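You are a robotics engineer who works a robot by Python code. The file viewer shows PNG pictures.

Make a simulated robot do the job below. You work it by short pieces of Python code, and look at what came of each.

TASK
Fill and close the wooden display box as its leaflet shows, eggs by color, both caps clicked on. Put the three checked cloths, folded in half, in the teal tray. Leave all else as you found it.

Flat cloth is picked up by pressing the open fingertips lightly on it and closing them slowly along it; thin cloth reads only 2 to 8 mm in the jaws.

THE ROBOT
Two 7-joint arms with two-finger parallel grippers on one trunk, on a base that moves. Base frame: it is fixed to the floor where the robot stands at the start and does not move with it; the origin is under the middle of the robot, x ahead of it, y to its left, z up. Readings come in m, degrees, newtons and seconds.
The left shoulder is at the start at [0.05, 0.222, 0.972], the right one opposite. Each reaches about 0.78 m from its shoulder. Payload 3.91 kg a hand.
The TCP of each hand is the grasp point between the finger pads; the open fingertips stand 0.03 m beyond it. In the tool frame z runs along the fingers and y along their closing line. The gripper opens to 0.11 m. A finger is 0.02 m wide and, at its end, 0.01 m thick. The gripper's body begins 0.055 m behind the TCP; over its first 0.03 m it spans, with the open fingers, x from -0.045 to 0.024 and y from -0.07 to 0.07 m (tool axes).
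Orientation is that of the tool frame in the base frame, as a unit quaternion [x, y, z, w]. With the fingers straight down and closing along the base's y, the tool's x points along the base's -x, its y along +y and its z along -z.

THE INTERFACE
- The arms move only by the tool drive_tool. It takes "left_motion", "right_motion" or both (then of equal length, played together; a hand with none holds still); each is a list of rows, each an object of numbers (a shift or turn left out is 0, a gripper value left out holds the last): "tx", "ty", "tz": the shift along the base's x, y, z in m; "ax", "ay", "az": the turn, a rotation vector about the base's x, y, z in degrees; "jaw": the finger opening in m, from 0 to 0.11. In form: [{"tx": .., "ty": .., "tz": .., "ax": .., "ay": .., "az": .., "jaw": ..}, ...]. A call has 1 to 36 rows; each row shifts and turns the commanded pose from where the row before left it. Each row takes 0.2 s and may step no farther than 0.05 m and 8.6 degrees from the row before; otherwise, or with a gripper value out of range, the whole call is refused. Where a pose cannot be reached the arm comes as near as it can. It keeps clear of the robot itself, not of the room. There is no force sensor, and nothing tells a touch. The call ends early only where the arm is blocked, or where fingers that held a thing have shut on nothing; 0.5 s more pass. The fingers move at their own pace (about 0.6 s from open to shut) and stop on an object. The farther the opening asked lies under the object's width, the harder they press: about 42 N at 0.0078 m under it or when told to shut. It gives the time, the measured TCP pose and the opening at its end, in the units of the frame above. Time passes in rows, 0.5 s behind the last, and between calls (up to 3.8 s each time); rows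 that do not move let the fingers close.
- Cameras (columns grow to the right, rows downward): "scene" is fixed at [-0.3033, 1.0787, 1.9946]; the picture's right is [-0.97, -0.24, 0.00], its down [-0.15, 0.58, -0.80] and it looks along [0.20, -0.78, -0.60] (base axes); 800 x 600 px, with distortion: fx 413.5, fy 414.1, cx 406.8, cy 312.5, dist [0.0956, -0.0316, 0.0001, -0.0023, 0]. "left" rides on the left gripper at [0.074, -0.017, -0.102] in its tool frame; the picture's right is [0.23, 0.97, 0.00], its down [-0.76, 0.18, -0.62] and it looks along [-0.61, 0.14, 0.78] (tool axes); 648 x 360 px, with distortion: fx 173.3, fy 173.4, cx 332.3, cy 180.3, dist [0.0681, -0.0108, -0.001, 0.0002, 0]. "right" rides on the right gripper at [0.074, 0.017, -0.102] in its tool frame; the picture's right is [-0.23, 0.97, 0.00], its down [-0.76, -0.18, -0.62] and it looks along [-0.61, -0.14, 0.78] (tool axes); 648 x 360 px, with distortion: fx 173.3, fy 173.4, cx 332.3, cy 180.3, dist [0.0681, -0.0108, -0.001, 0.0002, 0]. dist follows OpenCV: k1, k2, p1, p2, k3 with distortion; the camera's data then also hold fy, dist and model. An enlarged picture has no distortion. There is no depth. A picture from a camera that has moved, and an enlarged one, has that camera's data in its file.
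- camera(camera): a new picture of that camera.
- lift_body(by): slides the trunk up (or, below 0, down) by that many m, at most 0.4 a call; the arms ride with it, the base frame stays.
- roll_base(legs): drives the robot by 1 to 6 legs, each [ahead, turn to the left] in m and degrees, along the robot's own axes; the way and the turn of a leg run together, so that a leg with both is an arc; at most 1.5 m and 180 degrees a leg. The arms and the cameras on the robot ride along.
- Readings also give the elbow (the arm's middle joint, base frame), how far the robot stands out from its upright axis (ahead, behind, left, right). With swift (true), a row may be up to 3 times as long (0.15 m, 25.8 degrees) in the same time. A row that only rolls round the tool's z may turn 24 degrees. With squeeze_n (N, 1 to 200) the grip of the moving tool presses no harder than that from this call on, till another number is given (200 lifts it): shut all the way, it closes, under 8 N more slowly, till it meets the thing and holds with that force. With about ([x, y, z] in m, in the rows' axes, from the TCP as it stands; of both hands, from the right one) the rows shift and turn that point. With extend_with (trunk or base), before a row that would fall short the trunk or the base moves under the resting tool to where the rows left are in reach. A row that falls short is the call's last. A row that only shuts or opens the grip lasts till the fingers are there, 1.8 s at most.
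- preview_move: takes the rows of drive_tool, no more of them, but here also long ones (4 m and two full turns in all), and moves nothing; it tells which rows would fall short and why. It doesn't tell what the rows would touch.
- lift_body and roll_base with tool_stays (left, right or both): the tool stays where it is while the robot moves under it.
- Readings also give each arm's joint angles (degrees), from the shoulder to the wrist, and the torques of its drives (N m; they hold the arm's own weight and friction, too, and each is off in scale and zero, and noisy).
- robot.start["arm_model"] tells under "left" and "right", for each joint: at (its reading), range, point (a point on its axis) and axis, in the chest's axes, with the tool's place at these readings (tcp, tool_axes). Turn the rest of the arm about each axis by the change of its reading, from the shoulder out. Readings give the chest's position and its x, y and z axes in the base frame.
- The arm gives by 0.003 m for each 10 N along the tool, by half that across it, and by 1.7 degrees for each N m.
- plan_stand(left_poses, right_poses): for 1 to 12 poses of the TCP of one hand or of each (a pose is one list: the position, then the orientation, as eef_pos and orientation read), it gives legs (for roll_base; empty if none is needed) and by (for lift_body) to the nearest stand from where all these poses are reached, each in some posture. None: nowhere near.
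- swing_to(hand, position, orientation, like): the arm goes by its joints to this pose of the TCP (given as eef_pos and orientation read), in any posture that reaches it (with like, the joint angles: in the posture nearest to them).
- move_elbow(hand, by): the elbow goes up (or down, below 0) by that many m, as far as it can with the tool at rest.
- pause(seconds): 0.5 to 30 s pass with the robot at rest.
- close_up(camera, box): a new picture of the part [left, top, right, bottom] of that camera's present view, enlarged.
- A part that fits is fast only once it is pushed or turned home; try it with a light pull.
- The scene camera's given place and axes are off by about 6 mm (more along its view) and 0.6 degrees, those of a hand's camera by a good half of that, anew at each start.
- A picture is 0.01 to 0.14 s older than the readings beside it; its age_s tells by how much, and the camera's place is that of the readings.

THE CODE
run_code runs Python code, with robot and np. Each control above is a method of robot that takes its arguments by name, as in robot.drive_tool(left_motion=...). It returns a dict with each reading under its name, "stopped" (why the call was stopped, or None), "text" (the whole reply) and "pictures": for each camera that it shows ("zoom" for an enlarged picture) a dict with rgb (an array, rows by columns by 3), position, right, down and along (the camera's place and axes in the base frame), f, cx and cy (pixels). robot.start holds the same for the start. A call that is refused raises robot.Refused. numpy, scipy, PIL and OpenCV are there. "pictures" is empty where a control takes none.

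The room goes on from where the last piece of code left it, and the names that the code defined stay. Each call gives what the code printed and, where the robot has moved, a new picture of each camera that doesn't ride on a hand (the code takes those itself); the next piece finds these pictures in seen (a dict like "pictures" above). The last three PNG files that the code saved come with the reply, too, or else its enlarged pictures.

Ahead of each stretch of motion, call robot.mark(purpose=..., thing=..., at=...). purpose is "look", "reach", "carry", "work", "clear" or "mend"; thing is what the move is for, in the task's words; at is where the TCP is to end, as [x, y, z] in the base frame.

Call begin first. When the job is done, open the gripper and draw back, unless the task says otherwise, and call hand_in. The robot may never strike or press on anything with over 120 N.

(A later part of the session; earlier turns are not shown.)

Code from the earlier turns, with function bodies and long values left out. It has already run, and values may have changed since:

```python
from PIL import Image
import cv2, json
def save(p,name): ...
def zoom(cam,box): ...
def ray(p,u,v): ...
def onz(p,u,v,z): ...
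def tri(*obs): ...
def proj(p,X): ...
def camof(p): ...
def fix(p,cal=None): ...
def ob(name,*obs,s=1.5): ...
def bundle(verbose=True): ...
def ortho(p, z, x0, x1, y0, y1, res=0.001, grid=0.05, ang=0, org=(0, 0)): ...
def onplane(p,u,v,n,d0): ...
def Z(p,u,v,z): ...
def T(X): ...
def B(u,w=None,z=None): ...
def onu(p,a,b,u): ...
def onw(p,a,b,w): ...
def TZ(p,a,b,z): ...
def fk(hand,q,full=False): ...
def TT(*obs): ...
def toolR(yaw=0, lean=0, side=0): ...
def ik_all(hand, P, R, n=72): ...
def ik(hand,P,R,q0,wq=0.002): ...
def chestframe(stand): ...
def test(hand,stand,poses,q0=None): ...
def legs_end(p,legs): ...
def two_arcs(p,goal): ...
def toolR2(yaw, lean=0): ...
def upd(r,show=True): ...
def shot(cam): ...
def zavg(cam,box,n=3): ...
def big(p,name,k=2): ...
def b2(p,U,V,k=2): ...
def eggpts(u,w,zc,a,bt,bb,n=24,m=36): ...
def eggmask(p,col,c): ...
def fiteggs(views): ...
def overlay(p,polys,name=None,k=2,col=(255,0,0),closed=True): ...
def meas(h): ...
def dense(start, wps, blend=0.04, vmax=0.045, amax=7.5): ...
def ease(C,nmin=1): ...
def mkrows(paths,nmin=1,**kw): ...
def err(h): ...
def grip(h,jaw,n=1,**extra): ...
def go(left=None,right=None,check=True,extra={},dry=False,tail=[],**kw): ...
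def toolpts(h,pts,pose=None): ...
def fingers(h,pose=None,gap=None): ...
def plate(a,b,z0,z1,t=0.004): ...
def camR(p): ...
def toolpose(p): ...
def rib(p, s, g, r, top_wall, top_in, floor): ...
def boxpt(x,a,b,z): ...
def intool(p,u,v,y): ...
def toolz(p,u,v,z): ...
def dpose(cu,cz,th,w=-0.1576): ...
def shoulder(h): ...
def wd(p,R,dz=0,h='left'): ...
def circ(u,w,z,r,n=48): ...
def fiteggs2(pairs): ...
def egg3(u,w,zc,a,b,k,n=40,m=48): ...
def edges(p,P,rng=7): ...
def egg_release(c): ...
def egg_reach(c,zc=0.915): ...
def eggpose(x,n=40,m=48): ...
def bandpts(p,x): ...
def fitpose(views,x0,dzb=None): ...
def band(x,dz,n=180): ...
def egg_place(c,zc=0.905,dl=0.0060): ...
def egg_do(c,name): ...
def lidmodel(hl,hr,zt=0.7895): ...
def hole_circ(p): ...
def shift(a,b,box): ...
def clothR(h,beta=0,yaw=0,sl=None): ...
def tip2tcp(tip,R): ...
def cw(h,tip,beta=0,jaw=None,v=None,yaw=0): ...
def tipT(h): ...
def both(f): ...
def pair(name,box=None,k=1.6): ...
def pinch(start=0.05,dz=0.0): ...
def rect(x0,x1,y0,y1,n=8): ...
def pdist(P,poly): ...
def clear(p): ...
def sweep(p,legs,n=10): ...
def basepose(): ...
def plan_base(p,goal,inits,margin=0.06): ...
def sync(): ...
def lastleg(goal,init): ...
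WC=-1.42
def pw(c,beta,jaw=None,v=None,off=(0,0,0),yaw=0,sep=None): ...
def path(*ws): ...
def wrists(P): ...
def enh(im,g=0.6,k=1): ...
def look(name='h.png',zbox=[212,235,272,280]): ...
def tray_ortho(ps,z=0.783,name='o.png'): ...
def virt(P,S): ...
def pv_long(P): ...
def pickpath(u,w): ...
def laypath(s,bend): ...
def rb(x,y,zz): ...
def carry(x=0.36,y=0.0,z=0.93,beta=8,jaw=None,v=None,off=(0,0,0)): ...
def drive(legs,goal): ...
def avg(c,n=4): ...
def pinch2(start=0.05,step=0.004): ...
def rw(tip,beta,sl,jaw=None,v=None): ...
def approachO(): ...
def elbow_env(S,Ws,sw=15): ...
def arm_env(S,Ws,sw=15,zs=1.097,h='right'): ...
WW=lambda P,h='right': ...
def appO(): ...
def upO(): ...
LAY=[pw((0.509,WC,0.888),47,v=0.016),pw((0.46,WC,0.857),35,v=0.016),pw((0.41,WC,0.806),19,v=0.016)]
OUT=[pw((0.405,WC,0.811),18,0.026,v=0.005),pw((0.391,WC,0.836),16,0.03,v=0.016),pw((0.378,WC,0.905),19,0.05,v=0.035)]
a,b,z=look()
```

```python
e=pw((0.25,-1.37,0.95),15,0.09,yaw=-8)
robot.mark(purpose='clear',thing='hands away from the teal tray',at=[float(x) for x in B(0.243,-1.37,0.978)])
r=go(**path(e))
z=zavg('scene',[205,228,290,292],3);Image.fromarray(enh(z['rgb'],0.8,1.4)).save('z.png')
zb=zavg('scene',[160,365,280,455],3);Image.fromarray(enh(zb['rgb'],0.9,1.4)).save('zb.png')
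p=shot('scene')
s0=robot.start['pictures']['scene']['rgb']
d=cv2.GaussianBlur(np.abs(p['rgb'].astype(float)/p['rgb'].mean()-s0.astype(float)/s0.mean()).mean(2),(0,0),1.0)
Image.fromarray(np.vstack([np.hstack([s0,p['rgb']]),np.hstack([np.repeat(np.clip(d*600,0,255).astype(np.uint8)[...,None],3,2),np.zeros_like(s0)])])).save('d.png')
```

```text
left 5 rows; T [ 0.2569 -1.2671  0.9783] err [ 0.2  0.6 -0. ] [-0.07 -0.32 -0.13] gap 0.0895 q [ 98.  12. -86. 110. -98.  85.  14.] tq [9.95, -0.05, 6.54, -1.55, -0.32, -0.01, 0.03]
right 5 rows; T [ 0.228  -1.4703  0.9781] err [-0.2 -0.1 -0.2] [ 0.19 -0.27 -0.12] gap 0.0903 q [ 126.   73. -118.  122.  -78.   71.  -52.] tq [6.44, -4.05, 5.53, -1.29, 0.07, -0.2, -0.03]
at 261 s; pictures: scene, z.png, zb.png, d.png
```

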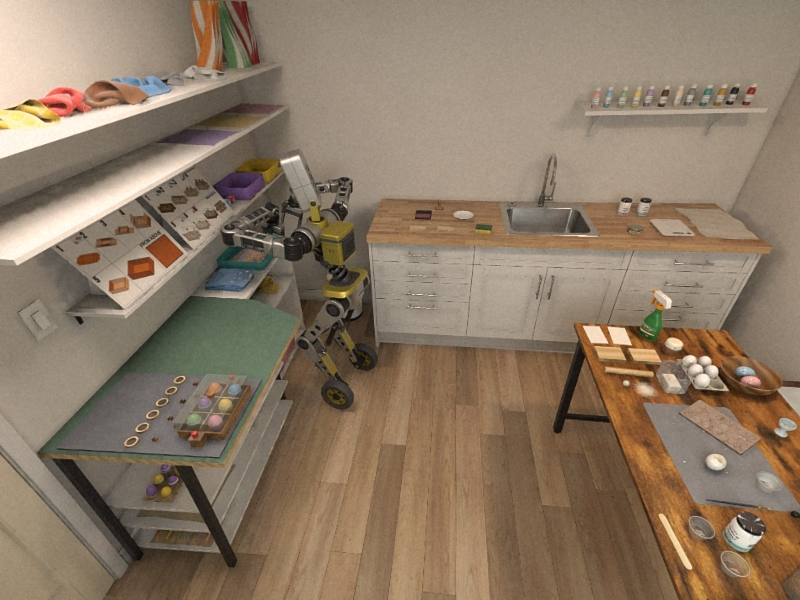

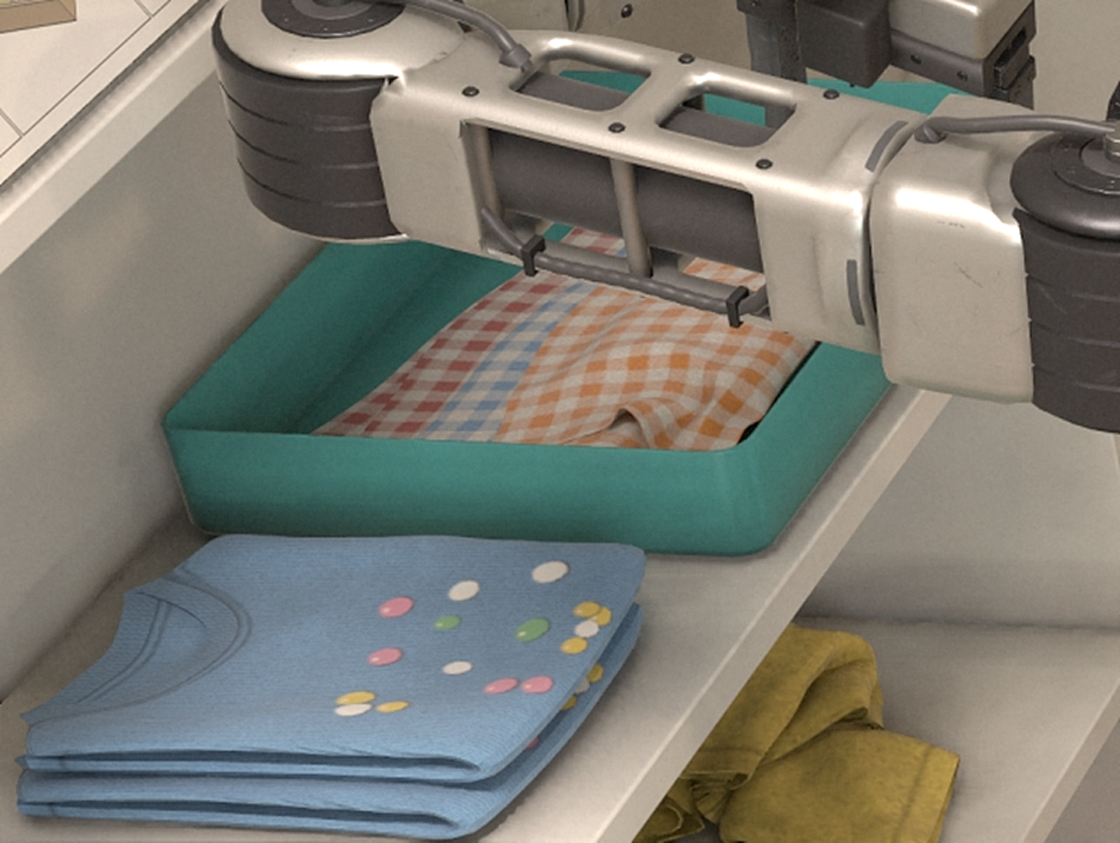

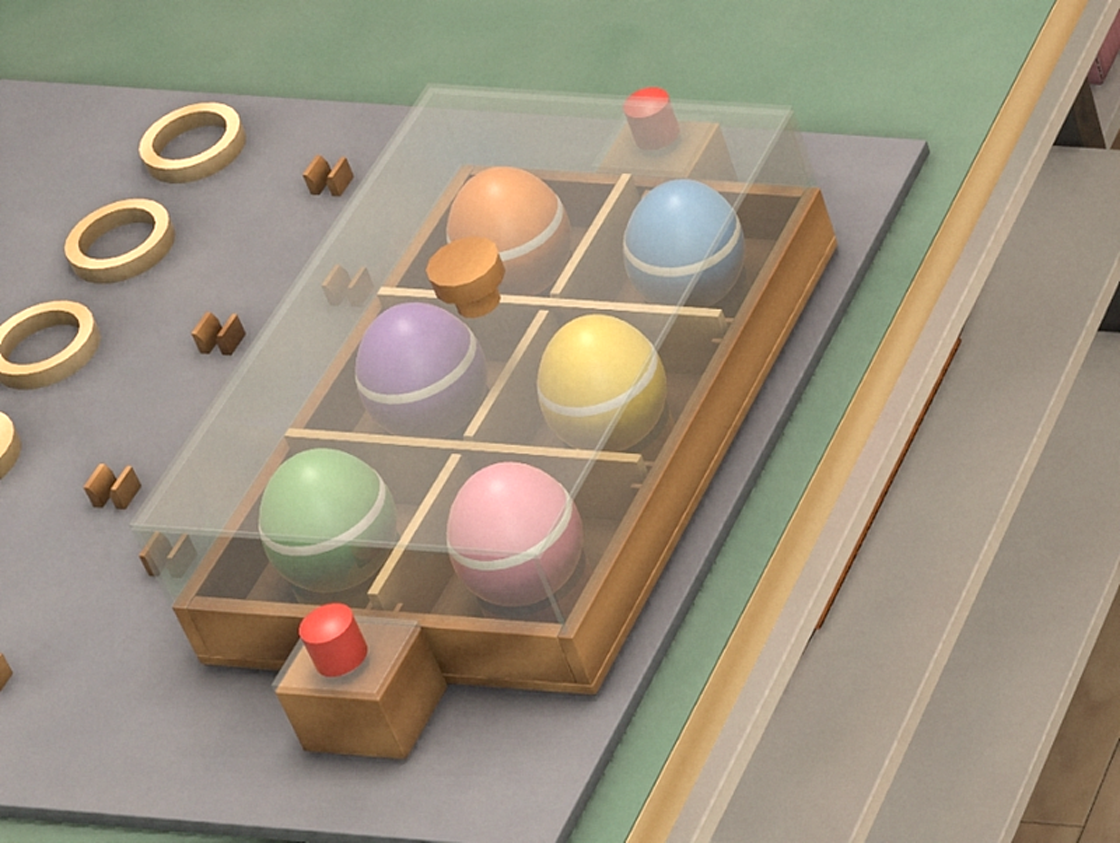

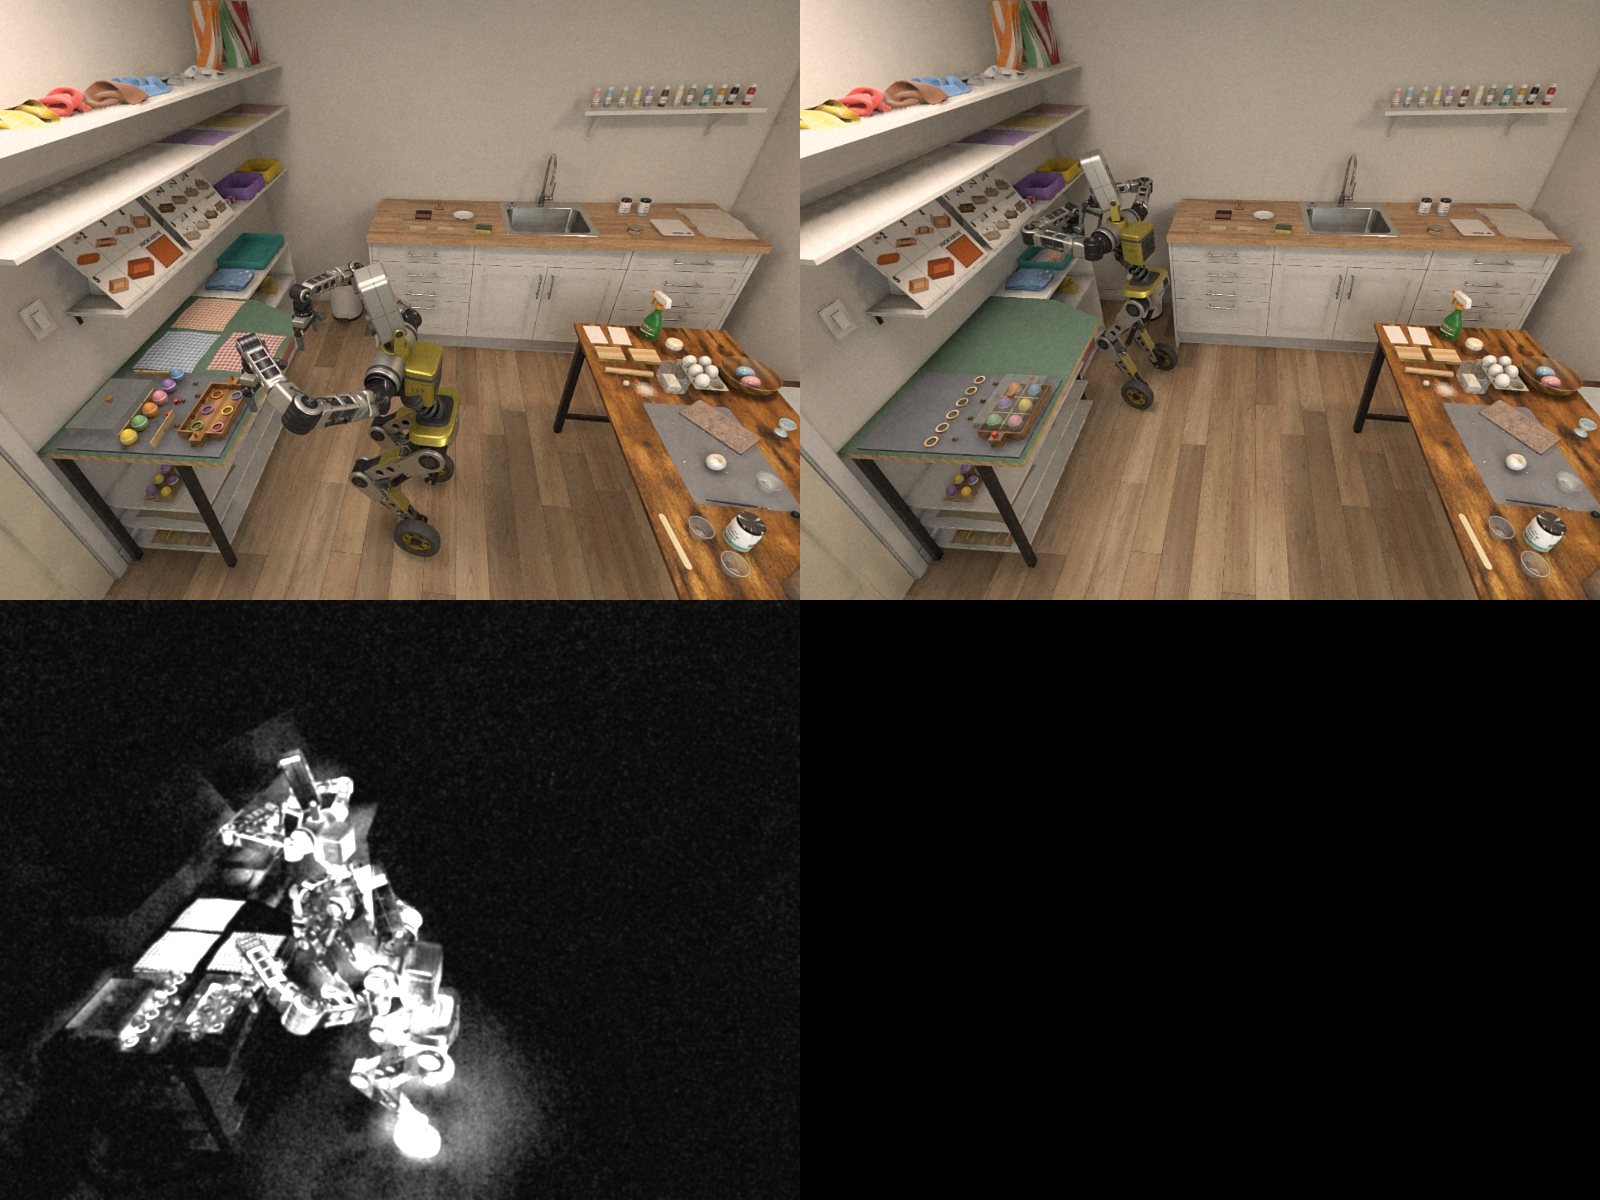

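Request:
hand_in()

```text
Handed in.
```

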